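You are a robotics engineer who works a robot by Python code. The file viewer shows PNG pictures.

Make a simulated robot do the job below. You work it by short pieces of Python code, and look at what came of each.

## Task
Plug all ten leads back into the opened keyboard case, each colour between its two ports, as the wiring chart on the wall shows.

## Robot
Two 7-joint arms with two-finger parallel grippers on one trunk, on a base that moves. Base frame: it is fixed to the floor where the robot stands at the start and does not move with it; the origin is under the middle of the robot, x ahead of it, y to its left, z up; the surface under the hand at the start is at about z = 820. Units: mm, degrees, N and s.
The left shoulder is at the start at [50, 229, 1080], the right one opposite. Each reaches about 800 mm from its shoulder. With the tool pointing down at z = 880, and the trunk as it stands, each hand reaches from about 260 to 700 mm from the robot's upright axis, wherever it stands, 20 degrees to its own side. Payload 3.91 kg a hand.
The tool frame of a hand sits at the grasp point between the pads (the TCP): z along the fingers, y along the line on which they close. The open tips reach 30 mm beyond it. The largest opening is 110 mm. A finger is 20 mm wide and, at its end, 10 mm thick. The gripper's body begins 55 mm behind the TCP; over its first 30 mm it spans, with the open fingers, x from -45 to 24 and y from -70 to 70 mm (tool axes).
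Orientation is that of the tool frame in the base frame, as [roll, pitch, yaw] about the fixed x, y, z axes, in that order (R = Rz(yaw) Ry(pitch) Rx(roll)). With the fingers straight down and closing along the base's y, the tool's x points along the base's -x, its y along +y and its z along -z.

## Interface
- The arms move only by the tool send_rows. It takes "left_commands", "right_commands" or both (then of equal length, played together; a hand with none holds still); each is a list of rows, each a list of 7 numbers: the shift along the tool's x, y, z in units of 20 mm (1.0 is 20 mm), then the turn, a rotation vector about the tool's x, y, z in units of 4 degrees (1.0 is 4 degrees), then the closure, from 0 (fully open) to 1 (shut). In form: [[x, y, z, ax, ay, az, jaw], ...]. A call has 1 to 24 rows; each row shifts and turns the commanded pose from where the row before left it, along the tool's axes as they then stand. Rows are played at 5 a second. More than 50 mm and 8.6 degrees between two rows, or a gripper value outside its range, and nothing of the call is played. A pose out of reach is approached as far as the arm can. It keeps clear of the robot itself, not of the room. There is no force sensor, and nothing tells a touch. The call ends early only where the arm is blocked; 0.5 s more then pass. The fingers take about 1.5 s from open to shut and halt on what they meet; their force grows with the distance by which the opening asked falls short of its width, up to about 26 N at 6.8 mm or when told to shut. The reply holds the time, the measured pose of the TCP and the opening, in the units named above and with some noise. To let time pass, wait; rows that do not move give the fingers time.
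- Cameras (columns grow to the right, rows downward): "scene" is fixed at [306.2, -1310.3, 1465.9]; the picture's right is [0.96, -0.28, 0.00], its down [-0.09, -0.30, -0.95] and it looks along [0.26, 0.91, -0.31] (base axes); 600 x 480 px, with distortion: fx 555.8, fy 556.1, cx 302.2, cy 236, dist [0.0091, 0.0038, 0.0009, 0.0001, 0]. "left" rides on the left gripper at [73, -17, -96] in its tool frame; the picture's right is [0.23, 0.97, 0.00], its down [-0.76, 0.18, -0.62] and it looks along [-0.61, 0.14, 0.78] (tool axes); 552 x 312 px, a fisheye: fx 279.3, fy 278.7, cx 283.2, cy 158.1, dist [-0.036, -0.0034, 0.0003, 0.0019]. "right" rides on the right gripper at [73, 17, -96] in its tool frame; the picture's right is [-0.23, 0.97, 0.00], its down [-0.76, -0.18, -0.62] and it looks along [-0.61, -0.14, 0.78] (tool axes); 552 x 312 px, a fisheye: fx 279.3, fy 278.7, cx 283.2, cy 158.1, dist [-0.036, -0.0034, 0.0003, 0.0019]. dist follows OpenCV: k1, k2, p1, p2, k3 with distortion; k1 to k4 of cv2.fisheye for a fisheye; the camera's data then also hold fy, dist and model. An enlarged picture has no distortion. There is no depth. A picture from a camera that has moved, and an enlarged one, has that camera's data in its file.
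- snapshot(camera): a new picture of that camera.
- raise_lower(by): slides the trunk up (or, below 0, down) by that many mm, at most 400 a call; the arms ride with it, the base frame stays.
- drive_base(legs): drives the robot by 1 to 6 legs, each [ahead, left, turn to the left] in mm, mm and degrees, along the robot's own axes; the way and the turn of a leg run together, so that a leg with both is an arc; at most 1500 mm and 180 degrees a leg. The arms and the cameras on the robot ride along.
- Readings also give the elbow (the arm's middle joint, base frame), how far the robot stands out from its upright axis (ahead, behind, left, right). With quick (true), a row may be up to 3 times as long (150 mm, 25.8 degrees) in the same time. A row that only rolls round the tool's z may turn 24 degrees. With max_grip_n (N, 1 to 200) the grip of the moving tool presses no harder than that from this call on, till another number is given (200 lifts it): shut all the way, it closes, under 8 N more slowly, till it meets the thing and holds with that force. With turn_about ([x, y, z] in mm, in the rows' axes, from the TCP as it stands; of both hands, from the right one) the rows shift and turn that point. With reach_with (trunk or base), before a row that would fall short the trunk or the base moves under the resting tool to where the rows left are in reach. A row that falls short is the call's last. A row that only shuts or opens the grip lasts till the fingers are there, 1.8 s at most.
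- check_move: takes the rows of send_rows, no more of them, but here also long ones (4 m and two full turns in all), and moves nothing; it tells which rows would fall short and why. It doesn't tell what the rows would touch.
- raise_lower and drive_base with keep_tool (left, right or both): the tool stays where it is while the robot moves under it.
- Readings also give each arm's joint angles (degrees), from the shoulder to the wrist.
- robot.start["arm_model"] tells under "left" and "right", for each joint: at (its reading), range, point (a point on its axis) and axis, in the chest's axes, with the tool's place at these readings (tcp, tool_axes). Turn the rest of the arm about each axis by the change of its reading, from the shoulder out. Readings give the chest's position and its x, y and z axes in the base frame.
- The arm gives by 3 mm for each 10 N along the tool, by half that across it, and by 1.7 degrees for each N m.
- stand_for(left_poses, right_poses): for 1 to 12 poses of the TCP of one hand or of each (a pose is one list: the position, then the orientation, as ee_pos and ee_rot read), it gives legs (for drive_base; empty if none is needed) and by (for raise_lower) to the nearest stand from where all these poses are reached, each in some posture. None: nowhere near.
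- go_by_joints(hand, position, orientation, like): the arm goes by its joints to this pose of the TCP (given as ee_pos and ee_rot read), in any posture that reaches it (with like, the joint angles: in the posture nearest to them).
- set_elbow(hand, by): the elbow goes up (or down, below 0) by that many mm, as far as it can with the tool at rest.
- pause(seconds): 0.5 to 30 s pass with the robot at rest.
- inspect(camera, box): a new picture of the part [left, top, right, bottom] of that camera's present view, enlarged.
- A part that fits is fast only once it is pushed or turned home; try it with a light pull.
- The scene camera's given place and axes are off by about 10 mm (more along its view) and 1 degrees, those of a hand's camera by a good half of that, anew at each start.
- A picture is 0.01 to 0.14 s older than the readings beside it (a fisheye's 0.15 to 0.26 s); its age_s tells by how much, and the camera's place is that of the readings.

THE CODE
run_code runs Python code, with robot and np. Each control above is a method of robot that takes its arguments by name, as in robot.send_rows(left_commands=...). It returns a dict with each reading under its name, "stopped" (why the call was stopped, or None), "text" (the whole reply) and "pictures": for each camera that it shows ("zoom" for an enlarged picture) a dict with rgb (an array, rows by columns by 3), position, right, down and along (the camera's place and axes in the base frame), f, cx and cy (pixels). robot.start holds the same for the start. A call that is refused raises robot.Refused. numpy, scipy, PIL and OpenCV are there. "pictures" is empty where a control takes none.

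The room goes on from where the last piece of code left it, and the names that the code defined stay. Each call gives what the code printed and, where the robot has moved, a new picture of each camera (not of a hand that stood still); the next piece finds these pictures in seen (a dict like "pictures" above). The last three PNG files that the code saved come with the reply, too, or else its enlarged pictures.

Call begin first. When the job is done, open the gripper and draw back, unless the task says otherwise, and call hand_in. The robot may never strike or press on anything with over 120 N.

Request:
begin()

```text
The code runs in /workdir/runs/start0.
time_s: 0.0
left_ee_pos: [337.5, 245.1, 1138.3]
left_ee_rot: [180.0, 0.0, 180.0]
left_grip_width: 109.9
left_joint angles: [-14.5, 132.6, 45.4, 110.7, -42.9, 94.5, -134.5]
left_elbow: [119.5, 447.4, 1289.5]
right_ee_pos: [481.7, -46.9, 1115.4]
right_ee_rot: [180.0, 0.0, 180.0]
right_grip_width: 110.2
right_joint angles: [106.6, 12.8, -72.1, 71.1, -80.6, 115.2, -117.0]
right_elbow: [341.8, -277.2, 1172.8]
trunk travel left (down, up): [-300.0, 203.0]
robot x, y, heading: [-2.1, 1.4, -0.2]
stands out: [528.0, 295.0, 522.0, 350.0]
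chest position: [-1.3, 0.3, 1079.0]
chest axes: [[1.0, 0.0, 0.0], [0.0, 1.0, 0.0], [0.0, 0.0, 1.0]]
at 0 s; pictures: scene, right, left
```

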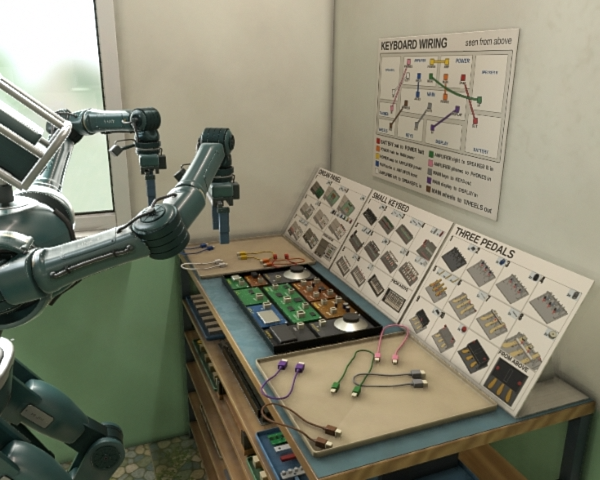

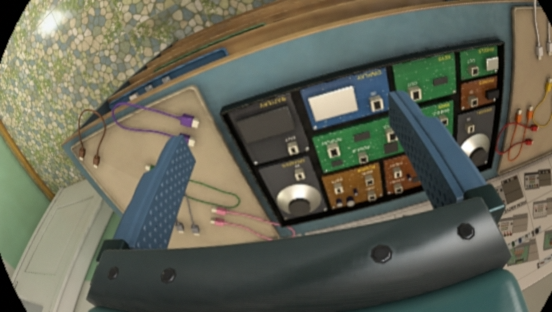

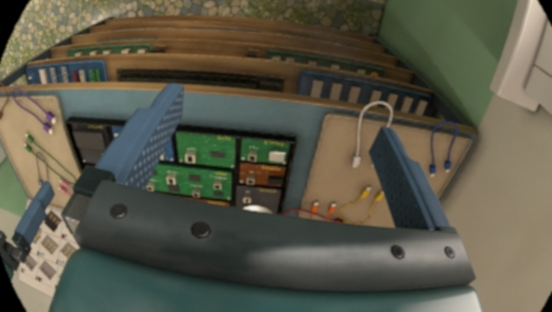

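```python
import numpy as np, cv2
from PIL import Image
print(robot.start.keys())
print({k:v for k,v in robot.start.items() if k not in('pictures',)})
for k,p in robot.start['pictures'].items():
    print(k,{a:b for a,b in p.items() if a!='rgb'})
r=robot.inspect(camera='scene',box=[365,20,530,230])
print(r['text'])
print({a:(b if a!='rgb' else b.shape) for a,b in r['pictures']['zoom'].items()})
r=robot.inspect(camera='scene',box=[375,45,515,165])
r=robot.inspect(camera='scene',box=[370,130,505,220])
```

```text
dict_keys(['stopped', 'text', 'time_s', 'left_ee_pos', 'left_ee_rot', 'left_grip_width', 'left_joint angles', 'left_elbow', 'right_ee_pos', 'right_ee_rot', 'right_grip_width', 'right_joint angles', 'right_elbow', 'trunk travel left (down, up)', 'robot x, y, heading', 'stands out', 'chest position', 'chest axes', 'pictures', 'arm_model'])
{'stopped': None, 'text': 'time_s: 0.0\nleft_ee_pos: [337.5, 245.1, 1138.3]\nleft_ee_rot: [180.0, 0.0, 180.0]\nleft_grip_width: 109.9\nleft_joint angles: [-14.5, 132.6, 45.4, 110.7, -42.9, 94.5, -134.5]\nleft_elbow: [119.5, 447.4, 1289.5]\nright_ee_pos: [481.7, -46.9, 1115.4]\nright_ee_rot: [180.0, 0.0, 180.0]\nright_grip_width: 110.2\nright_joint angles: [106.6, 12.8, -72.1, 71.1, -80.6, 115.2, -117.0]\nright_elbow: [341.8, -277.2, 1172.8]\ntrunk travel left (down, up): [-300.0, 203.0]\nrobot x, y, heading: [-2.1, 1.4, -0.2]\nstands out: [528.0, 295.0, 522.0, 350.0]\nchest position: [-1.3, 0.3, 1079.0]\nchest axes: [[1.0, 0.0, 0.0], [0.0, 1.0, 0.0], [0.0, 0.0, 1.0]]', 'time_s': 0.0, 'left_ee_pos': [337.5, 245.1, 1138.3], 'left_ee_rot': [180.0, 0.0, 180.0], 'left_grip_width': 109.9, 'left_joint angles': [-14.5, 132.6, 45.4, 110.7, -42.9, 94.5, -134.5], 'left_elbow': [119.5, 447.4, 1289.5], 'right_ee_pos': [481.7, -46.9, 1115.4],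 'right_ee_rot': [180.0, 0.0, 180.0], 'right_grip_width': 110.2, 'right_joint angles': [106.6, 12.8, -72.1, 71.1, -80.6, 115.2, -117.0], 'right_elbow': [341.8, -277.2, 1172.8], 'trunk travel left (down, up)': [-300.0, 203.0], 'robot x, y, heading': [-2.1, 1.4, -0.2], 'stands out': [528.0, 295.0, 522.0, 350.0], 'chest position': [-1.3, 0.3, 1079.0], 'chest axes': [[1.0, 0.0, 0.0], [0.0, 1.0, 0.0], [0.0, 0.0, 1.0]], 'arm_model': {'left': {'at': [-14.49, 132.6, 45.38, 110.73, -42.91, 94.47, -134.46], 'range': [[-66.0, 170.0], [-23.0, 147.0], [-147.0, 147.0], [2.0, 144.0], [-164.0, 164.0], [-115.0, 115.0], [-172.0, 172.0]], 'point': [[50.0, 164.6, 0.0], [50.0, 229.0, 0.0], [65.7, 297.5, 60.9], [118.7, 447.6, 209.8], [194.7, 389.6, 231.9], [337.2, 244.6, 247.9], [337.2, 244.6, 192.9]], 'axis': [[0.0, -1.0, 0.0], [0.9682, 0.0, -0.2501], [-0.1693, -0.7361, -0.6553], [0.5599, 0.4754, -0.6786], [-0.6987, 0.7112, -0.0782], [0.7133, 0.7008, 0.0002], [-0.0003, 0.0, 1.0]], 'slides': [False, False, False, False, False, False, False], 'tcp': [337.3, 244.6, 57.9], 'tool_axes': [[-1.0, -0.0005, -0.0003], [-0.0005, 1.0, 0.0], [0.0003, 0.0, -1.0]]}, 'right': {'at': [106.57, 12.77, -72.12, 71.08, -80.58, 115.16, -117.02], 'range': [[-66.0, 170.0], [-23.0, 147.0], [-147.0, 147.0], [2.0, 144.0], [-164.0, 164.0], [-115.0, 115.0], [-172.0, 172.0]], 'point': [[50.0, -164.6, 0.0], [50.0, -229.0, 0.0], [136.9, -249.6, 25.9], [342.1, -279.0, 93.3], [398.5, -211.8, 137.1], [482.3, -47.3, 223.8], [482.4, -47.3, 168.8]], 'axis': [[0.0, -1.0, 0.0], [0.2851, 0.0, -0.9585], [0.9348, -0.2211, 0.2781], [-0.3364, -0.2994, 0.8928], [0.4111, 0.8063, 0.4253], [-0.8909, 0.4543, 0.0], [0.0, 0.0001, -1.0]], 'slides': [False, False, False, False, False, False, False], 'tcp': [482.4, -47.3, 33.8], 'tool_axes': [[-1.0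, 0.0, 0.0], [0.0, 1.0, 0.0001], [0.0, 0.0001, -1.0]]}}}
scene {'position': array([  306.2, -1310.3,  1465.9]), 'right': array([ 0.9607, -0.2774,  0.    ]), 'down': array([-0.0865, -0.2994, -0.9502]), 'along': array([ 0.2636,  0.9129, -0.3117]), 'f': 555.8, 'cx': 302.2, 'cy': 236.0, 'fy': 556.1, 'dist': array([0.0091, 0.0038, 0.0009, 0.0001, 0.    ]), 'model': 'radial', 'age_s': 0.102}
right {'position': array([ 409.5,  -28.7, 1210.3]), 'right': array([0.2268, 0.974 , 0.0012]), 'down': array([ 0.7614, -0.178 ,  0.6234]), 'along': array([ 0.6073, -0.1405, -0.7819]), 'f': 279.3, 'cx': 283.2, 'cy': 158.1, 'fy': 278.7, 'dist': array([-0.036 , -0.0034,  0.0003,  0.0019]), 'model': 'fisheye', 'age_s': 0.224}
left {'position': array([ 263.3,  227.1, 1233.6]), 'right': array([-2.294e-01,  9.733e-01, -7.000e-04]), 'down': array([0.7608, 0.1798, 0.6235]), 'along': array([ 0.607 ,  0.1426, -0.7818]), 'f': 279.3, 'cx': 283.2, 'cy': 158.1, 'fy': 278.7, 'dist': array([-0.036 , -0.0034,  0.0003,  0.0019]), 'model': 'fisheye', 'age_s': 0.186}
2.28 times; it has an f, cx and cy of its own
{'position': array([  306.2, -1310.3,  1465.9]), 'right': array([ 0.9607, -0.2774,  0.    ]), 'down': array([-0.0865, -0.2994, -0.9502]), 'along': array([ 0.2636,  0.9129, -0.3117]), 'f': 1268.5, 'cx': -31.3, 'cy': 492.4, 'age_s': 0.102, 'rgb': (479, 600, 3)}
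at 0 s; pictures: 002_zoom.png, 003_zoom.png, 004_zoom.png
```

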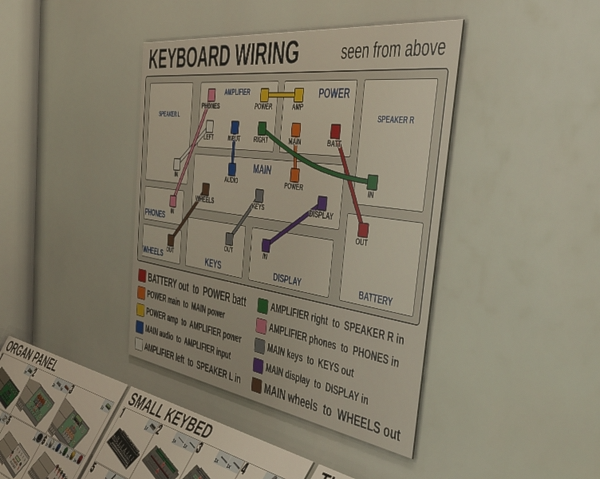

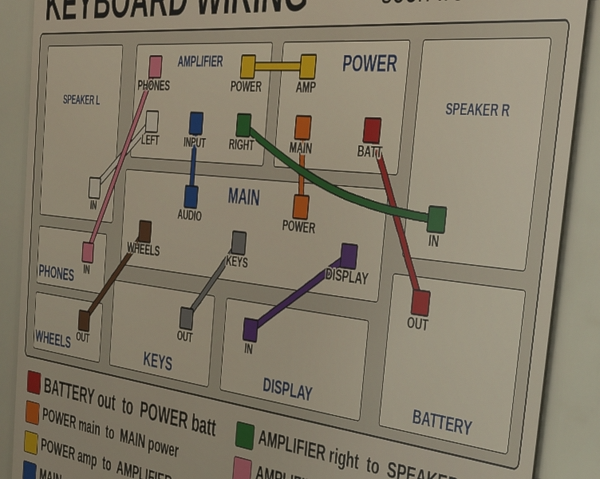

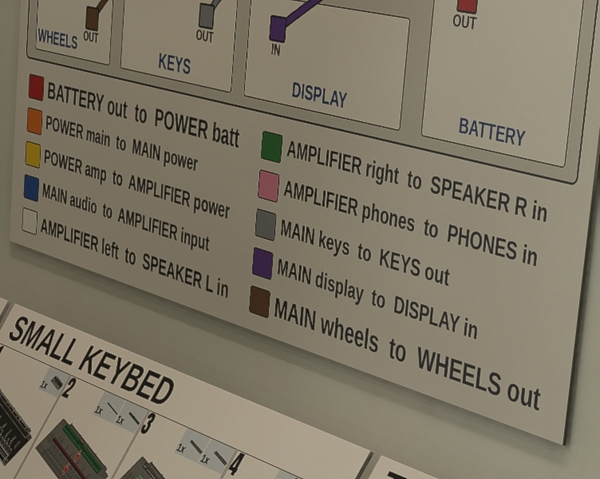

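```python
r=robot.inspect(camera='scene',box=[215,255,385,365])
r=robot.inspect(camera='scene',box=[250,315,450,465])
r=robot.inspect(camera='scene',box=[175,220,315,300])
```

```text
at 0 s; pictures: 005_zoom.png, 006_zoom.png, 007_zoom.png
```

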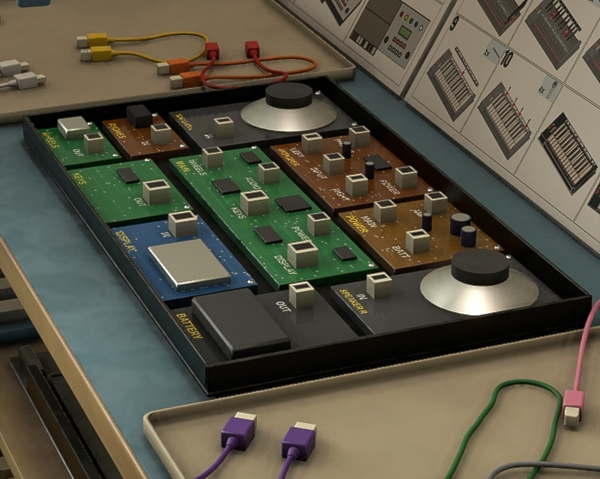

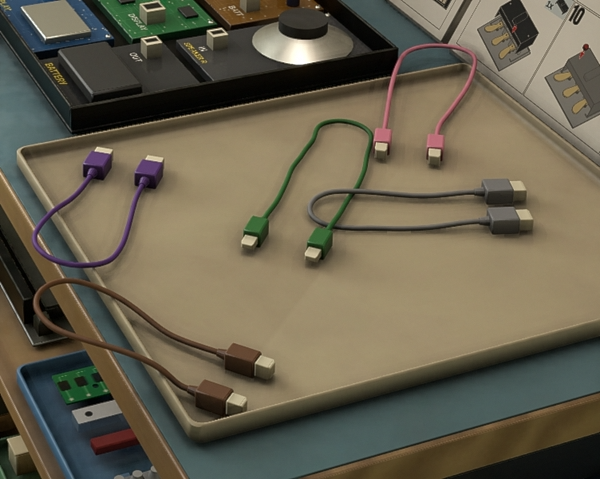

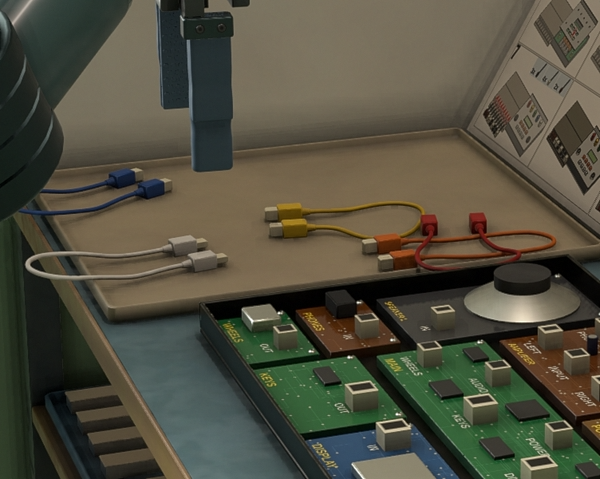

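```python
r=robot.inspect(camera='right',box=[215,70,410,230])
print({a:(b if a!='rgb' else b.shape) for a,b in r['pictures']['zoom'].items()})
r=robot.inspect(camera='right',box=[370,30,520,200])
r=robot.inspect(camera='right',box=[70,80,300,250])
```

```text
{'position': array([ 409.5,  -28.7, 1210.3]), 'right': array([0.2268, 0.974 , 0.0012]), 'down': array([ 0.7614, -0.178 ,  0.6234]), 'along': array([ 0.6073, -0.1405, -0.7819]), 'f': 713.4, 'cx': 185.2, 'cy': 300.8, 'age_s': 0.224, 'rgb': (552, 552, 3)}
at 0 s; pictures: 008_zoom.png, 009_zoom.png, 010_zoom.png
```

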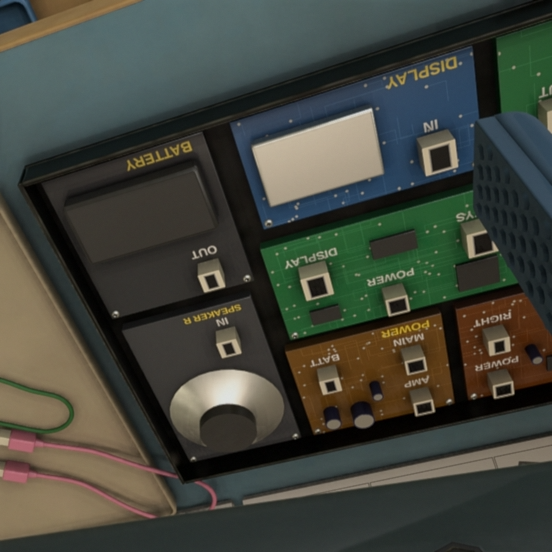

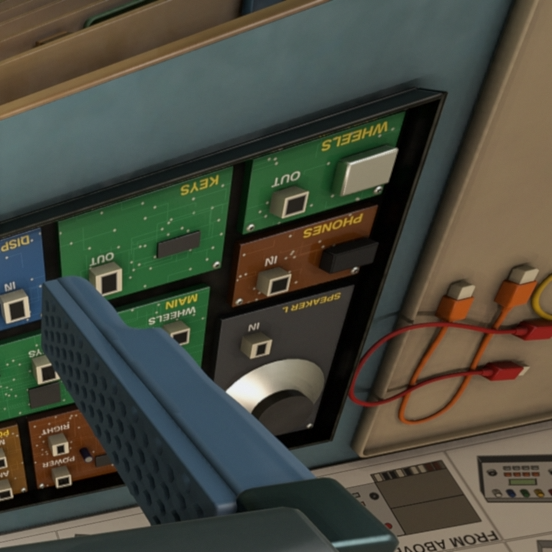

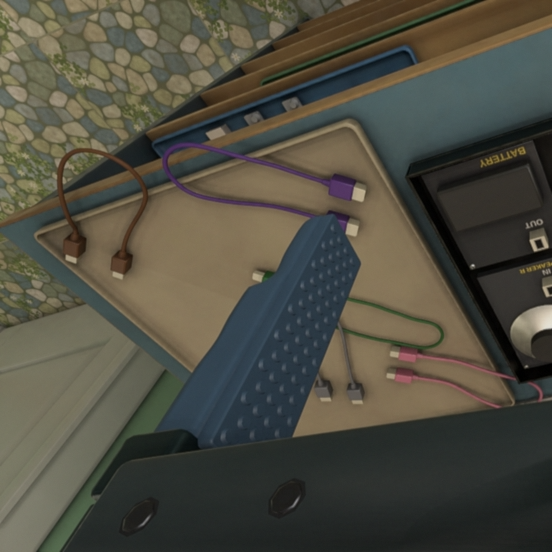

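```python
import time, os
from scipy.spatial.transform import Rotation as Rot
np.set_printoptions(precision=2,suppress=True,linewidth=160)
def Rm(rpy): return Rot.from_euler('xyz',rpy,degrees=True).as_matrix()
def rpy(R): return Rot.from_matrix(R).as_euler('xyz',degrees=True)
L=[]
for i in range(6):
    r=robot.snapshot(camera='right')
    p=r['pictures']['right']
    print(r.keys() if i==0 else '', p['position'],p['along'],r.get('right_ee_pos'),r.get('right_ee_rot'))
print(r['text'])
for i in range(5):
    r=robot.pause(seconds=0.5)
    print(r['time_s'],r['right_ee_pos'],r['right_ee_rot'],r['left_ee_pos'],r['left_ee_rot'],r['right_joint angles'],r['robot x, y, heading'],r['chest position'])
print(os.getcwd(),os.listdir('.'))
```

```text
dict_keys(['stopped', 'text', 'taken', 'pictures']) [ 409.5  -28.7 1210.3] [ 0.61 -0.14 -0.78] None None
 [ 409.5  -28.7 1210.3] [ 0.61 -0.14 -0.78] None None
 [ 409.5  -28.7 1210.3] [ 0.61 -0.14 -0.78] None None
 [ 409.5  -28.7 1210.3] [ 0.61 -0.14 -0.78] None None
 [ 409.5  -28.7 1210.3] [ 0.61 -0.14 -0.78] None None
 [ 409.5  -28.7 1210.3] [ 0.61 -0.14 -0.78] None None
taken
0.5 [481.7, -46.9, 1115.5] [180.0, 0.0, 180.0] [337.5, 245.1, 1138.2] [180.0, 0.0, 180.0] [106.6, 12.8, -72.1, 71.1, -80.6, 115.2, -117.0] [-2.1, 1.4, -0.2] [-1.3, 0.3, 1079.0]
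1.0 [481.7, -46.9, 1115.5] [180.0, 0.0, 180.0] [337.5, 245.1, 1138.2] [180.0, 0.0, 180.0] [106.6, 12.8, -72.1, 71.1, -80.6, 115.2, -117.0] [-2.1, 1.4, -0.2] [-1.3, 0.3, 1079.0]
1.5 [481.7, -46.9, 1115.4] [180.0, 0.0, 180.0] [337.5, 245.1, 1138.3] [180.0, 0.0, 180.0] [106.6, 12.8, -72.1, 71.1, -80.6, 115.2, -117.0] [-2.1, 1.4, -0.2] [-1.3, 0.3, 1079.0]
2.0 [481.7, -46.9, 1115.4] [180.0, 0.0, 180.0] [337.5, 245.1, 1138.3] [180.0, 0.0, 180.0] [106.6, 12.8, -72.1, 71.1, -80.6, 115.2, -117.0] [-2.1, 1.4, -0.2] [-1.3, 0.3, 1079.0]
2.5 [481.7, -46.9, 1115.5] [180.0, 0.0, 180.0] [337.5, 245.1, 1138.3] [180.0, 0.0, 180.0] [106.6, 12.8, -72.1, 71.1, -80.6, 115.2, -117.0] [-2.1, 1.4, -0.2] [-1.3, 0.3, 1079.0]
/workdir/runs/start0 ['now.json', '.link', '.new', '.mark', '.shown', 'printed.txt', 'pics']
at 3 s; pictures: scene
```

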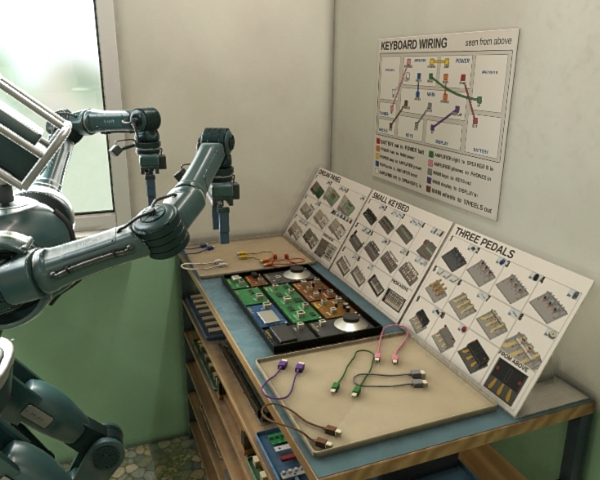

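```python
lib=r'''
import numpy as np, cv2, time, pickle, os
from PIL import Image
from scipy.spatial.transform import Rotation as Rot
np.set_printoptions(precision=2,suppress=True,linewidth=170)
def Rm(a): return Rot.from_euler('xyz',a,degrees=True).as_matrix()
def rpy(R): return Rot.from_matrix(R).as_euler('xyz',degrees=True)
def rv(v): return Rot.from_rotvec(np.radians(np.array(v,float))).as_matrix()
def unit(v): v=np.array(v,float); return v/np.linalg.norm(v)
def camR(p):
    M=np.array([p['right'],p['down'],p['along']]).T
    u,s,vt=np.linalg.svd(M); return u@vt
def proj(p,X):
    X=np.atleast_2d(np.array(X,float)); c=(X-p['position'])@camR(p)
    m=p.get('model'); fy=p.get('fy',p['f'])
    if m=='fisheye':
        r=np.hypot(c[:,0],c[:,1])+1e-9; th=np.arctan2(r,c[:,2]); k=p['dist']
        td=th*(1+k[0]*th**2+k[1]*th**4+k[2]*th**6+k[3]*th**8)
        return np.c_[p['f']*td*c[:,0]/r+p['cx'],fy*td*c[:,1]/r+p['cy']]
    x=c[:,0]/c[:,2]; y=c[:,1]/c[:,2]
    if m=='radial':
        k1,k2,p1,p2,k3=p['dist']; r2=x*x+y*y; d=1+k1*r2+k2*r2**2+k3*r2**3
        x,y=x*d+2*p1*x*y+p2*(r2+2*x*x), y*d+p1*(r2+2*y*y)+2*p2*x*y
    return np.c_[p['f']*x+p['cx'],fy*y+p['cy']]
def rayc(p,uv):
    uv=np.atleast_2d(np.array(uv,float)); m=p.get('model'); fy=p.get('fy',p['f'])
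    x=(uv[:,0]-p['cx'])/p['f']; y=(uv[:,1]-p['cy'])/fy
    if m=='fisheye':
        td=np.hypot(x,y)+1e-12; th=td.copy(); k=p['dist']
        for i in range(20): th=td/(1+k[0]*th**2+k[1]*th**4+k[2]*th**6+k[3]*th**8)
        c=np.c_[np.sin(th)*x/td,np.sin(th)*y/td,np.cos(th)]
    else:
        if m=='radial':
            K=np.array([[p['f'],0,p['cx']],[0,fy,p['cy']],[0,0,1]])
            q=cv2.undistortPoints(uv.reshape(-1,1,2),K,np.array(p['dist'])).reshape(-1,2); x,y=q.T
        c=np.c_[x,y,np.ones_like(x)]; c/=np.linalg.norm(c,axis=1)[:,None]
    return c
def ray(p,uv): return rayc(p,uv)@camR(p).T
def onz(p,uv,z):
    d=ray(p,uv); t=(z-p['position'][2])/d[:,2]; return p['position']+d*t[:,None]
def tri(obs):
    A=np.zeros((3,3)); b=np.zeros(3)
    for p,uv in obs:
        d=ray(p,uv)[0]; M=np.eye(3)-np.outer(d,d); A+=M; b+=M@p['position']
    X=np.linalg.solve(A,b)
    return X,[float(np.round(np.linalg.norm(np.cross(X-p['position'],ray(p,uv)[0])),2)) for p,uv in obs]
'''
open('/workdir/lib1.py','w').write(lib); exec(lib)
S=robot.start['pictures']
print('case corners from right cam',onz(S['right'],[[221,108],[502,41],[281,226],[490,185]],835))
print('scene',onz(S['scene'],[[222,285],[273,353],[382,333],[307,269]],835))
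print('right tray',onz(S['scene'],[[256,362],[315,455],[497,405],[402,334]],828))
print('left tray',onz(S['scene'],[[199,277],[183,255],[282,238],[316,262]],828))
print(tri([(S['scene'],[273,353]),(S['right'],[221,108])]))
print(tri([(S['scene'],[222,285]),(S['right'],[502,41]),(S['left'],[296,137])]))
print(tri([(S['scene'],[382,333]),(S['right'],[281,226])]))
print('board bottom',onz(S['scene'],[[515,417],[283,236]],820))
```

```text
case corners from right cam [[ 582.59 -167.15  835.  ]
 [ 537.64  322.81  835.  ]
 [ 885.76 -144.1   835.  ]
 [ 898.39  377.49  835.  ]]
scene [[ 493.56  168.34  835.  ]
 [ 546.75 -243.72  835.  ]
 [ 816.95 -225.05  835.  ]
 [ 763.48  220.02  835.  ]]
right tray [[ 505.1  -258.86  828.  ]
 [ 540.61 -575.54  828.  ]
 [ 916.14 -538.57  828.  ]
 [ 866.59 -230.83  828.  ]]
left tray [[438.1  264.71 828.  ]
 [407.59 473.49 828.  ]
 [768.54 556.12 828.  ]
 [813.9  287.66 828.  ]]
(array([ 577.84, -176.9 ,  803.06]), [17.71, 17.71])
(array([534.2 , 326.59, 794.77]), [33.18, 27.1, 14.82])
(array([ 868.76, -148.19,  813.62]), [27.62, 27.62])
board bottom [[ 933.82 -570.41  820.  ]
 [ 783.7   601.44  820.  ]]
at 3 s; pictures: none, as the robot has not moved
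```

```python
lib=r'''
ST={'last':None,'jaw':{'left':0.0,'right':0.0}}
def upd(r):
    if 'left_ee_pos' in r: ST['last']=r
    return r
def pose(h):
    r=ST['last']; return np.array(r[h+'_ee_pos'],float),Rm(r[h+'_ee_rot'])
def rows_to(p0,R0,p1,R1,jaw,smm=25.,sdeg=6.,n=None,about=None):
    # straight line of a tool point 'about' (tool frame)
    a=np.zeros(3) if about is None else np.array(about,float)
    w=Rot.from_matrix(R0.T@R1).as_rotvec()
    q0=p0+R0@a; q1=p1+R1@a
    if n is None: n=max(1,int(np.ceil(max(np.linalg.norm(p1-p0)/smm,np.linalg.norm(q1-q0)/smm,np.degrees(np.linalg.norm(w))/sdeg))))
    rows=[]; p,R=p0,R0
    for i in range(1,n+1):
        Rn=R0@Rot.from_rotvec(w*i/n).as_matrix(); pn=q0+(q1-q0)*i/n-Rn@a
        rows.append([float(x) for x in R.T@(pn-p)/20]+[float(x) for x in np.degrees(w/n)/4]+[float(jaw)])
        p,R=pn,Rn
    return rows
def brief(r,hs=('left','right')):
    for h in hs: print(' ',h,r[h+'_ee_pos'],r[h+'_ee_rot'],'w',r[h+'_grip_width'],'q',r[h+'_joint angles'],'elb',r[h+'_elbow'])
    print('  t',r['time_s'],'stopped',r['stopped'],'base',r['robot x, y, heading'],'chest',r['chest position'],'out',r['stands out'])
def send(h,rows,**kw):
    r=None
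    for i in range(0,len(rows),24):
        r=upd(robot.send_rows(**{h+'_commands':rows[i:i+24]},**kw))
        ST['jaw'][h]=rows[i:i+24][-1][6]
        if r['stopped']: print('STOPPED',r['stopped']); break
    return r
def move(h,p1,R1=None,jaw=None,smm=25.,sdeg=6.,about=None,**kw):
    p0,R0=pose(h)
    if R1 is None: R1=R0
    if jaw is None: jaw=ST['jaw'][h]
    return send(h,rows_to(p0,R0,np.array(p1,float),R1,jaw,smm,sdeg,about=about),**kw)
def check(h,p1,R1=None):
    p0,R0=pose(h)
    if R1 is None: R1=R0
    rows=rows_to(p0,R0,np.array(p1,float),R1,ST['jaw'][h],n=12)
    return robot.check_move(**{h+'_commands':rows})['text']
def save(name,a): Image.fromarray(np.asarray(a).astype(np.uint8)).save(name+'.png')
'''
open('/workdir/lib2.py','w').write(lib); exec(lib)
upd(robot.pause(seconds=0.5))
Rdown=Rm([180,0,180])
print(check('right',[640,-40,1020],Rdown))
r=move('right',[640,-40,1020],Rdown); brief(r); print(r['text']); print(r['pictures'].keys())
p=r['pictures']['right']; P,R=pose('right'); print(R.T@(p['position']-P), R.T@camR(p))
```

```text
right hand would fall short: row 11, 12 (row 11: the arm is stretched; short by 16.0 mm and 0.0 degrees; no clear posture reaches the last pose from here; it does with the base 100.0 mm ahead and 0.0 to the left; it does with the tool turned by [21.0, -21.0, 0.0] degrees about the base axes; with reach_with the robot looks for a place from which the rows are in reach)
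  left [337.4, 244.8, 1138.4] [180.0, 0.0, 180.0] w 109.9 q [-14.4, 132.7, 45.5, 110.5, -42.8, 94.7, -134.5] elb [120.8, 446.2, 1290.4]
  right [614.6, -42.7, 1032.8] [179.9, 0.0, -179.9] w 110.2 q [104.5, -13.3, -91.4, 9.2, -82.9, 103.1, -156.9] elb [337.1, -137.0, 1151.6]
  t 4.9 stopped None base [-2.1, 1.4, -0.2] chest [-0.7, 0.1, 1078.8] out [659.0, 295.0, 521.0, 295.0]
time_s: 4.9
left_ee_pos: [337.4, 244.8, 1138.4]
left_ee_rot: [180.0, 0.0, 180.0]
left_grip_width: 109.9
left_joint angles: [-14.4, 132.7, 45.5, 110.5, -42.8, 94.7, -134.5]
left_elbow: [120.8, 446.2, 1290.4]
right_ee_pos: [614.6, -42.7, 1032.8]
right_ee_rot: [179.9, 0.0, -179.9]
right_grip_width: 110.2
right_joint angles: [104.5, -13.3, -91.4, 9.2, -82.9, 103.1, -156.9]
right_elbow: [337.1, -137.0, 1151.6]
right hand out of reach, approached as far as the arm can: row 7 (row 7: the arm is stretched; short by 7.0 mm and 0.0 degrees)
right joints allow a turn about the tool's z of: [330.0, -10.0]
trunk travel left (down, up): [-300.0, 203.0]
robot x, y, heading: [-2.1, 1.4, -0.2]
stands out: [659.0, 295.0, 521.0, 295.0]
chest position: [-0.7, 0.1, 1078.8]
chest axes: [[1.0, -0.0001, 0.0001], [0.0001, 1.0, 0.0002], [-0.0001, -0.0002, 1.0]]
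dict_keys([])
Traceback (most recent call last):
  File "code6", line 48, in <module>
    p=r['pictures']['right']; P,R=pose('right'); print(R.T@(p['position']-P), R.T@camR(p))
      ~~~~~~~~~~~~~^^^^^^^^^
KeyError: 'right'
at 5 s; pictures: scene, right
```

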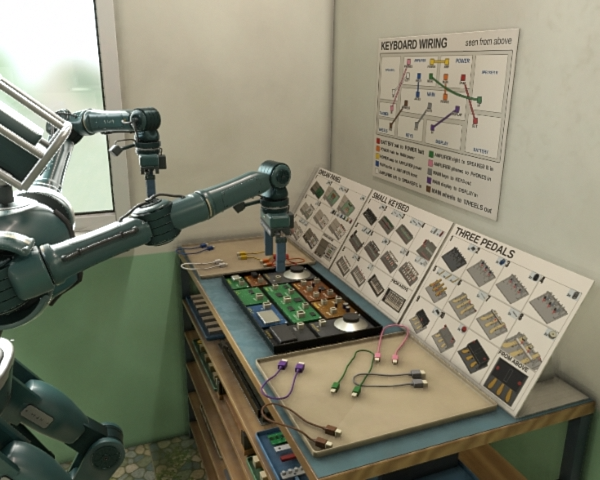

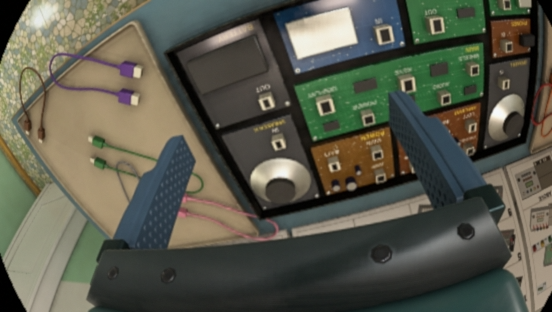

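```python
p=robot.snapshot(camera='right')['pictures']['right']; P,R=pose('right'); print(R.T@(p['position']-P)); print(np.round(R.T@camR(p),4))
r=robot.inspect(camera='right',box=[245,80,345,160])
r=robot.inspect(camera='right',box=[100,55,160,115])
r=robot.inspect(camera='right',box=[75,120,135,180])
```

```text
[ 73.17  17.   -97.07]
[[-0.23 -0.76 -0.61]
 [ 0.97 -0.18 -0.14]
 [ 0.   -0.62  0.78]]
at 5 s; pictures: 028_zoom.png, 029_zoom.png, 030_zoom.png
```

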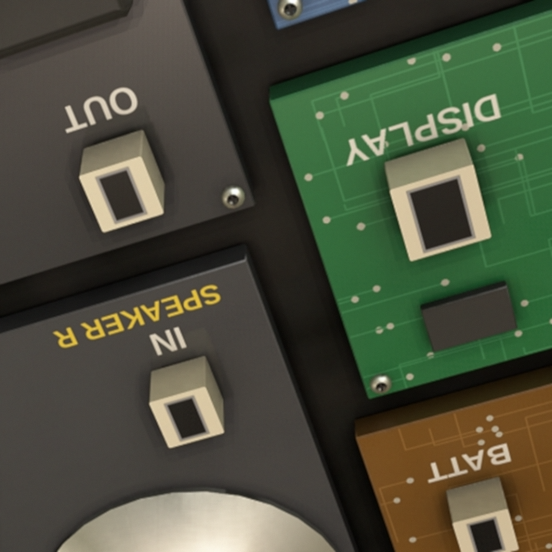

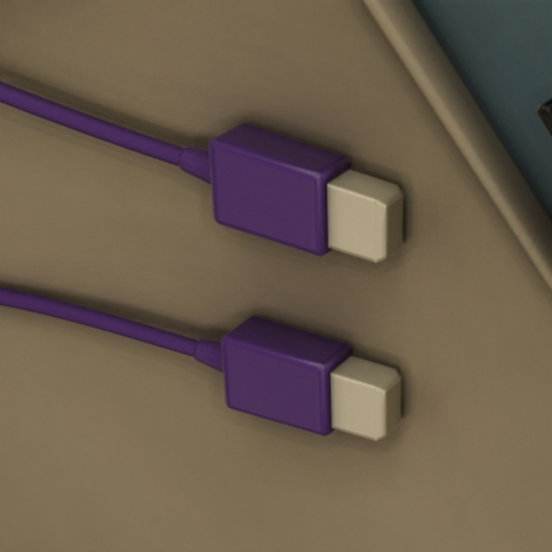

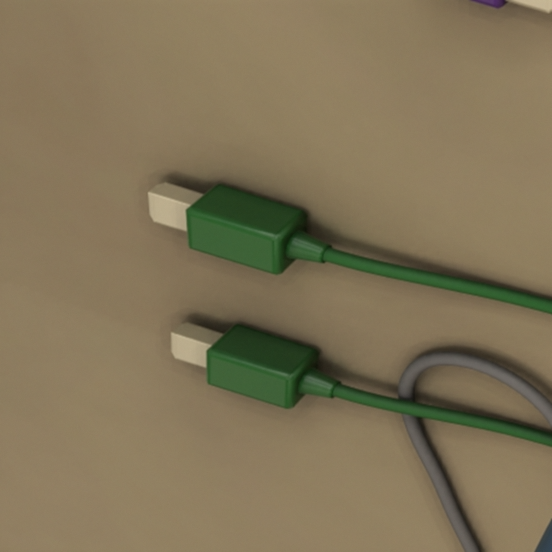

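```python
print('edge right cam',onz(S['right'],[[150,84],[230,59],[300,38],[400,15]],820))
print('edge left cam',onz(S['left'],[[100,88],[200,91],[300,102],[400,119],[478,131]],820))
r=move('right',[420,-200,1110],Rdown); brief(r)
r=robot.inspect(camera='scene',box=[0,280,300,480])
r=robot.inspect(camera='scene',box=[80,80,280,250])
```

```text
edge right cam [[ 512.89 -274.75  820.  ]
 [ 514.12 -132.44  820.  ]
 [ 507.41  -26.8   820.  ]
 [ 493.26  125.33  820.  ]]
edge left cam [[499.18 -71.59 820.  ]
 [476.81 134.7  820.  ]
 [462.17 302.27 820.  ]
 [446.51 488.81 820.  ]
 [416.04 691.55 820.  ]]
  left [337.6, 245.2, 1138.2] [180.0, 0.0, 180.0] w 109.9 q [-14.5, 132.6, 45.4, 110.6, -42.8, 94.6, -134.5] elb [120.8, 446.2, 1290.4]
  right [418.4, -195.4, 1111.9] [180.0, 0.1, 180.0] w 110.2 q [124.6, 43.4, -94.9, 97.6, -62.1, 105.1, -123.1] elb [248.3, -427.0, 1214.1]
  t 7.6 stopped None base [-2.1, 1.4, -0.2] chest [0.5, -1.4, 1078.4] out [466.0, 295.0, 521.0, 491.0]
at 8 s; pictures: scene, right, 032_zoom.png, 033_zoom.png
```

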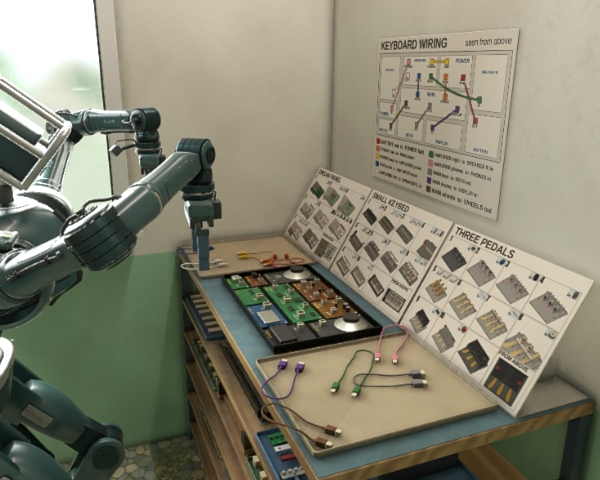

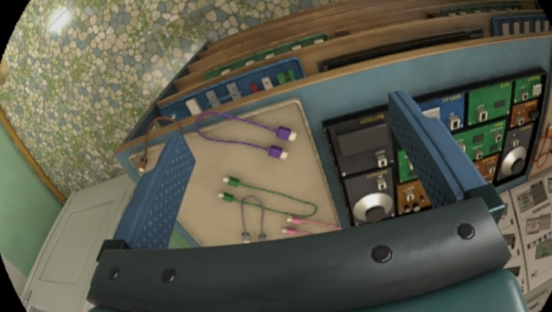

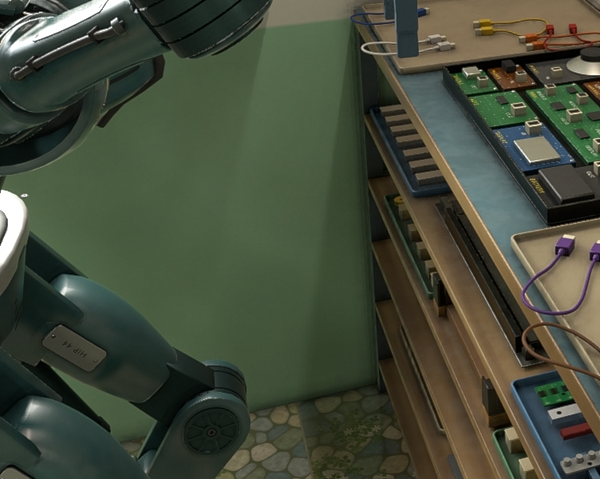

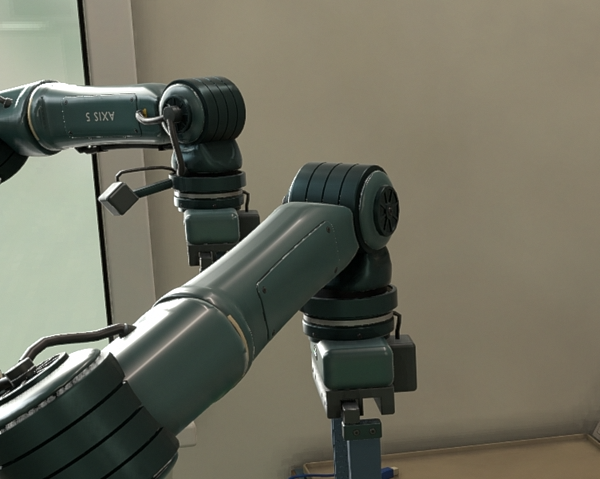

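```python
r=upd(robot.drive_base(legs=[[130,20,5]])); brief(r); print(r['text'])
```

```text
left [441.4, 299.1, 1137.9] [180.0, 0.0, -174.9] w 109.9 q [-14.5, 132.6, 45.4, 110.6, -42.9, 94.6, -134.5] elb [209.3, 480.7, 1291.2]
  right [564.1, -132.7, 1110.6] [-180.0, 0.1, -175.0] w 110.2 q [124.6, 43.3, -94.8, 97.6, -62.1, 105.2, -123.1] elb [411.5, -379.3, 1214.9]
  t 9.2 stopped None base [127.3, 25.5, 5.2] chest [129.4, 27.4, 1078.0] out [467.0, 295.0, 521.0, 491.0]
time_s: 9.2
left_ee_pos: [441.4, 299.1, 1137.9]
left_ee_rot: [180.0, 0.0, -174.9]
left_grip_width: 109.9
left_joint angles: [-14.5, 132.6, 45.4, 110.6, -42.9, 94.6, -134.5]
left_elbow: [209.3, 480.7, 1291.2]
right_ee_pos: [564.1, -132.7, 1110.6]
right_ee_rot: [-180.0, 0.1, -175.0]
right_grip_width: 110.2
right_joint angles: [124.6, 43.3, -94.8, 97.6, -62.1, 105.2, -123.1]
right_elbow: [411.5, -379.3, 1214.9]
trunk travel left (down, up): [-299.0, 204.0]
robot x, y, heading: [127.3, 25.5, 5.2]
stands out: [467.0, 295.0, 521.0, 491.0]
chest position: [129.4, 27.4, 1078.0]
chest axes: [[0.996, 0.0893, -0.0003], [-0.0893, 0.996, 0.0], [0.0003, 0.0, 1.0]]
at 9 s; pictures: scene, right, left
```

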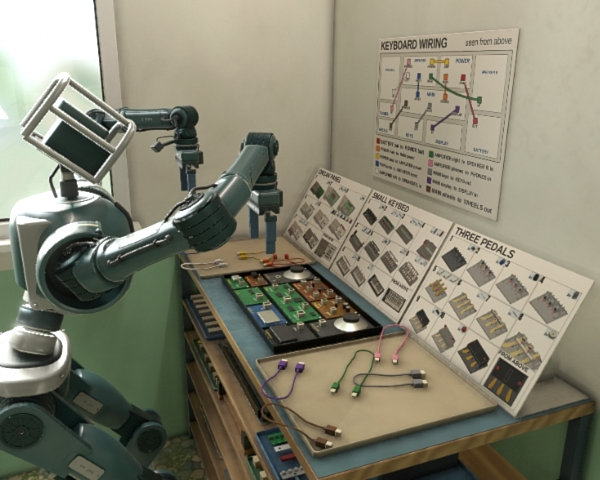

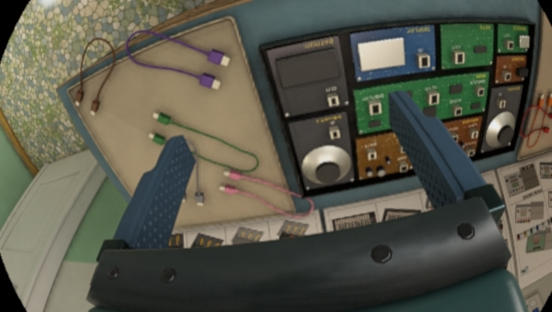

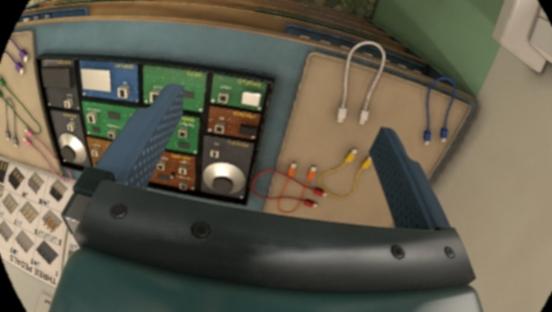

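```python
lib=r'''
AM=robot.start['arm_model']
def fkc(h,q,full=False):
    m=AM[h]; R=np.eye(3); t=np.zeros(3); pts=[]; axs=[]
    for i in range(7):
        a=unit(m['axis'][i]); c=np.array(m['point'][i])
        pts.append(R@c+t); axs.append(R@a)
        th=np.radians(q[i]-m['at'][i]); K=np.array([[0,-a[2],a[1]],[a[2],0,-a[0]],[-a[1],a[0],0]])
        Ri=np.eye(3)+np.sin(th)*K+(1-np.cos(th))*K@K
        t=R@(c-Ri@c)+t; R=R@Ri
    T=np.array(m['tool_axes']).T
    p=R@np.array(m['tcp'])+t
    return (p,R@T,np.array(pts),np.array(axs)) if full else (p,R@T)
def chest():
    r=ST['last']; return np.array(r['chest position']),np.array(r['chest axes']).T
def fk(h,q,ch=None):
    c,C=ch or chest(); p,R=fkc(h,q); return c+C@p,C@R
def ik(h,p,R,q0,ch=None,it=60,marg=3.):
    c,C=ch or chest(); p=C.T@(np.array(p)-c); R=C.T@R
    rg=np.array(AM[h]['range']); q=np.array(q0,float)
    for k in range(it):
        pp,RR,pts,axs=fkc(h,q,True)
        e=np.r_[p-pp,200*Rot.from_matrix(R@RR.T).as_rotvec()]
        if np.linalg.norm(e)<0.3: break
        J=np.r_[np.cross(axs,pp-pts).T,200*axs.T]
        free=np.ones(7,bool)
        for _ in range(3):
            Jf=J*free
            dq=np.degrees(Jf.T@np.linalg.solve(Jf@Jf.T+100*np.eye(6),e)); dq*=min(1,20/(np.abs(dq).max()+1e-9))
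            bad=((q<=rg[:,0]+marg+1e-6)&(dq<0))|((q>=rg[:,1]-marg-1e-6)&(dq>0))
            if not bad.any(): break
            free&=~bad
        q=np.clip(q+dq,rg[:,0]+marg,rg[:,1]-marg)
    return q,np.linalg.norm(e),c+C@pts[3]
def qnow(h): return np.array(ST['last'][h+'_joint angles'])
def Rz(a): return rv([0,0,a])
def goto(h,p1,R1=None,tol=1.5,**kw):
    if R1 is None: R1=pose(h)[1]
    r=move(h,p1,R1,**kw)
    if 'out of reach' in r['text'] or 'short' in r['text']: print([l for l in r['text'].split('\n') if 'reach' in l or 'short' in l])
    return r
def zoom(h,box):
    z=robot.inspect(camera=h,box=[int(round(b)) for b in box])['pictures']['zoom']; z['hand']=h
    if h!='scene': z['P'],z['R']=pose(h); z['q']=qnow(h)
    return z
def snap(h):
    z=robot.snapshot(camera=h)['pictures'][h]; z['hand']=h
    if h!='scene': z['P'],z['R']=pose(h); z['q']=qnow(h)
    return z
def zoomat(h,X,half=46,s=None):
    s=s or snap(h); u,v=proj(s,X)[0]; H,W=s['rgb'].shape[:2]
    u=np.clip(u,half,W-half); v=np.clip(v,half,H-half)
    return zoom(h,[u-half,v-half,u+half,v+half])
'''
open('/workdir/lib3.py','w').write(lib); exec(lib)
for h in ('left','right'):
    p,R=fk(h,qnow(h)); print(p,pose(h)[0],rpy(R))
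VIEWS=[]
def survey(h,boxes):
    upd(robot.pause(seconds=0.5))
    s=snap(h); zs=[zoom(h,b) for b in boxes]
    VIEWS.append(dict(h=h,s=s,zs=zs,P=s['P'],R=s['R'],q=s['q'],base=ST['last']['robot x, y, heading']))
    print(len(VIEWS)-1,s['P'],rpy(s['R']),s['q'],'cam in tool',s['R'].T@(s['position']-s['P']))
BOX=[[110,0,270,160],[200,0,360,160],[290,0,450,160],[190,80,350,240],[280,80,440,240]]
t=time.time()
goto('right',[660,-40,1010],Rz(5)@Rdown); survey('right',BOX)
print(time.time()-t)
```

```text
[ 443.64  301.52 1136.31] [ 441.4  299.1 1137.9] [ 179.99   -0.03 -174.81]
[ 564.3  -130.51 1109.86] [ 564.1 -132.7 1110.6] [-179.97   -0.03 -174.78]
0 [ 659.3  -40.7 1011.7] [-180.     0.1 -175. ] [ 110.8   24.1  -99.9   77.2  -71.3   93.  -128. ] cam in tool [ 73.92  18.23 -96.93]
8.606504440307617
at 12 s; pictures: scene, right, 042_zoom.png, 043_zoom.png, 044_zoom.png
```

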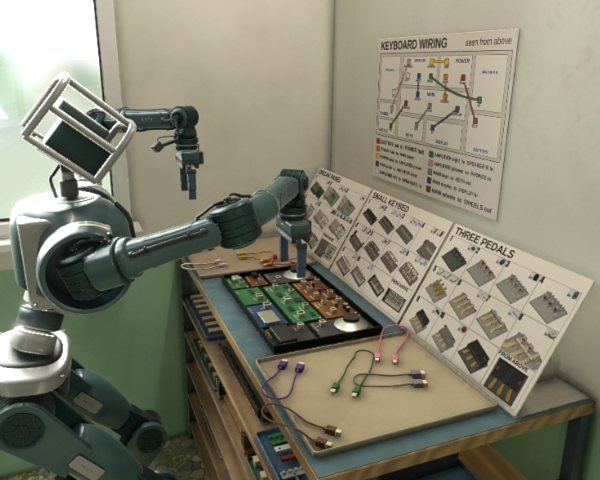

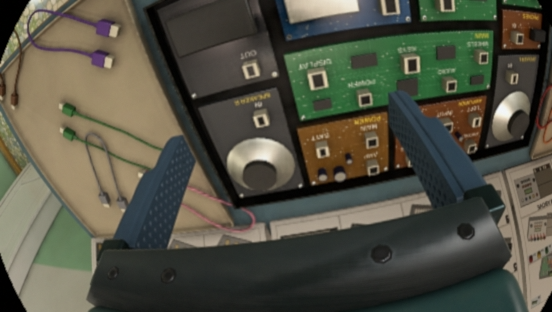

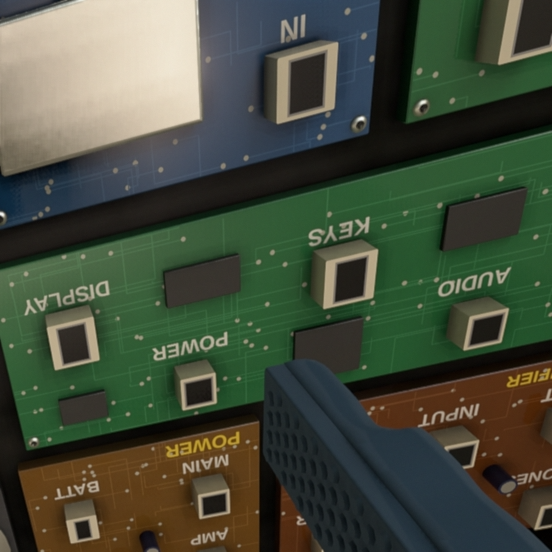

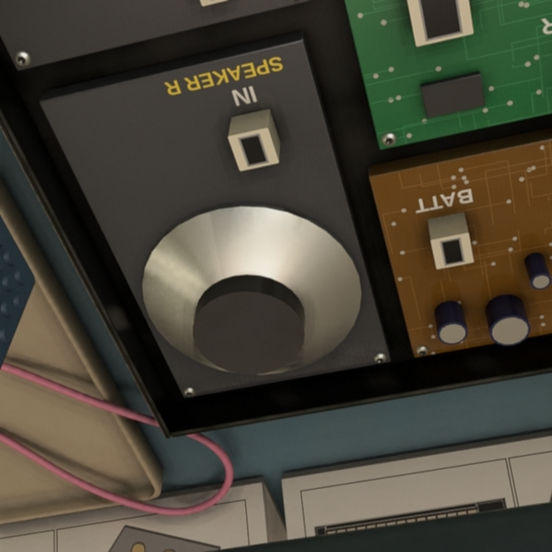

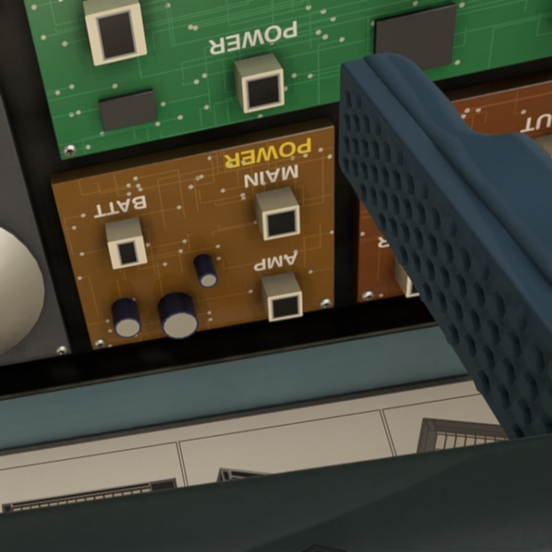

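```python
def toolR(heading,tilt,camtop):
    # fingers point down, tilted by 'tilt' toward 'heading'; camtop: camera lies on the heading side
    R=Rm([180,0,0]) if camtop else Rm([180,0,180])
    return Rz(heading)@rv([0,-tilt,0])@R
print(toolR(0,30,False),toolR(0,30,True))
plan=[([640,80,1010],toolR(5,0,False)),([690,60,1000],toolR(5,-12,False)),([660,0,1030],toolR(40,0,False)),([680,-60,1000],toolR(75,-10,False)),([620,-80,1060],toolR(20,5,False)),([640,60,1020],toolR(-20,0,False))]
for p,R in plan:
    c=check('right',p,R); print(c)
    if 'short' in c: continue
    goto('right',p,R); survey('right',BOX)
```

```text
[[-0.87  0.    0.5 ]
 [ 0.    1.    0.  ]
 [-0.5   0.   -0.87]] [[ 0.87 -0.    0.5 ]
 [ 0.   -1.   -0.  ]
 [ 0.5   0.   -0.87]]
every row is in reach
1 [ 637.7   81.  1008.8] [-180.     0.1 -175. ] [ 108.8    5.2  -97.5   65.   -70.7   92.9 -120.9] cam in tool [ 69.    18.3  -96.02]
every row is in reach
2 [692.4  59.9 999.8] [-179.7  -12.3 -174.9] [ 102.6   -9.   -98.7   24.1  -68.4  107.4 -145.5] cam in tool [ 72.62  18.57 -95.62]
every row is in reach
3 [ 660.4    0.7 1030. ] [-180.     0.3 -140.2] [ 110.3   16.9  -96.2   70.6  -71.7   96.1 -161.1] cam in tool [ 71.74  18.28 -95.78]
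right hand would fall short: row 5, 6, 7, 8, 9, 10, 11, 12 (row 5: joint 7 at its end (1 is at the shoulder); short by 5.0 mm and 3.0 degrees; another posture of the arm reaches the last pose; with reach_with the robot looks for a place from which the rows are in reach)
every row is in reach
4 [ 619.9  -78.8 1061.1] [ 179.9    4.7 -159.9] [ 116.3   34.9  -95.2   91.   -71.2   95.8 -138.4] cam in tool [ 72.07  17.55 -97.1 ]
every row is in reach
5 [ 639.5   58.7 1017.4] [179.9   0.  160.3] [111.5   9.1 -99.8  68.8 -67.9  92.  -96.9] cam in tool [ 72.47  16.28 -95.97]
at 22 s; pictures: scene, right, 089_zoom.png, 090_zoom.png, 091_zoom.png
```

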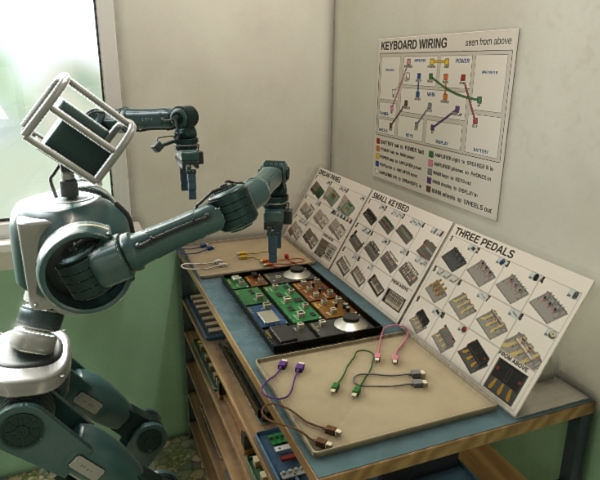

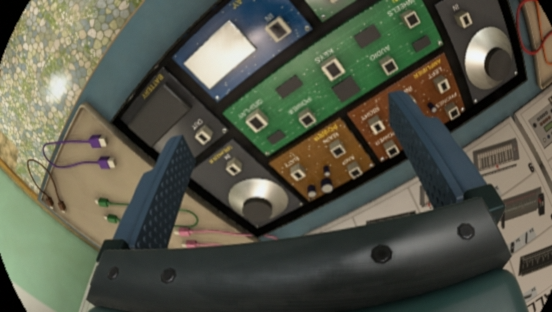

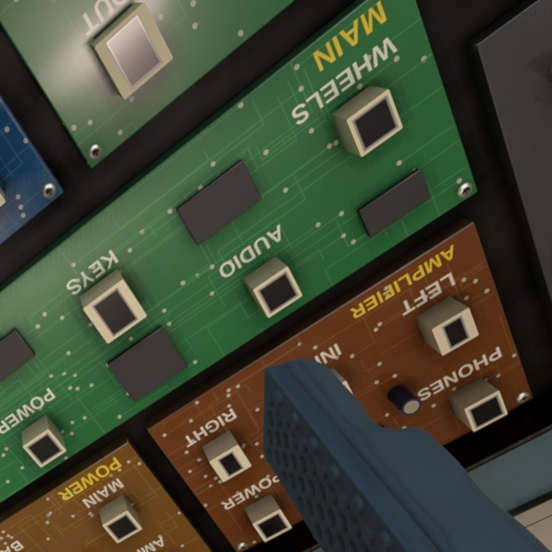

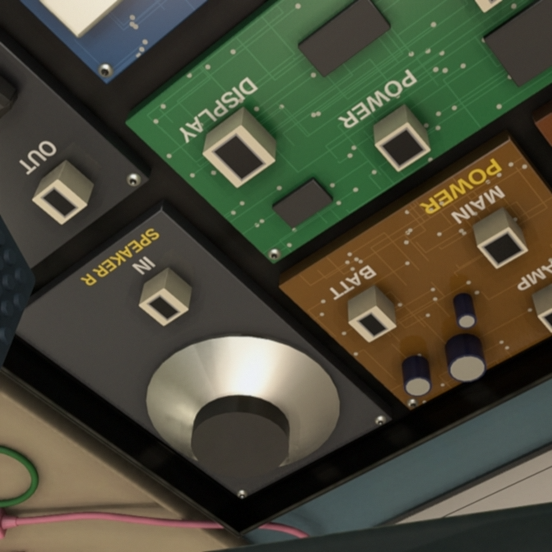

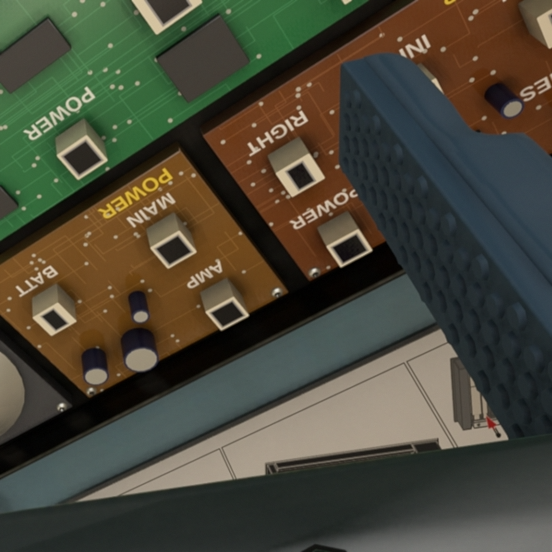

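```python
plan=[([670,100,1020],toolR(-60,0,False)),([690,90,1020],toolR(-100,0,False)),([700,20,1040],toolR(30,25,True)),([720,60,1030],toolR(5,40,True)),([730,-40,1000],toolR(5,45,True)),([700,-20,1030],toolR(45,40,True))]
for p,R in plan:
    c=check('right',p,R); print(c)
    if 'short' in c: continue
    goto('right',p,R); survey('right',BOX)
```

```text
every row is in reach
6 [ 670.7   99.5 1022.6] [-179.9    0.   120.1] [ 111.3   -3.8 -104.4   47.4  -63.9   93.4  -65.7] cam in tool [ 72.53  17.49 -95.63]
every row is in reach
7 [ 690.9   89.2 1019. ] [179.8  -0.1  79.6] [ 110.9   -4.9 -107.5   41.9  -62.1   93.1  -30.1] cam in tool [ 72.95  16.87 -95.31]
every row is in reach
8 [ 698.1   21.  1041.4] [179.7 -25.   30. ] [ 123.5   20.1 -115.2   82.5  -70.6   61.9   32.6] cam in tool [ 72.34  16.1  -94.4 ]
every row is in reach
9 [ 720.6   60.  1027.9] [-179.5  -39.7    4.8] [ 128.     7.  -125.9   83.8  -87.5   53.8   76.8] cam in tool [ 73.1   15.22 -97.36]
every row is in reach
10 [731.4 -40.7 999.7] [179.8 -45.3   5.1] [ 124.    25.8 -125.5   98.5 -109.8   52.8   82.7] cam in tool [ 72.77  15.3  -95.59]
every row is in reach
11 [ 698.7  -19.3 1031.7] [-179.9  -40.2   44.7] [ 120.3   37.2 -113.7   96.8  -79.1   44.7   19.2] cam in tool [ 74.36  15.7  -94.69]
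at 36 s; pictures: scene, right, 144_zoom.png, 145_zoom.png, 146_zoom.png
```

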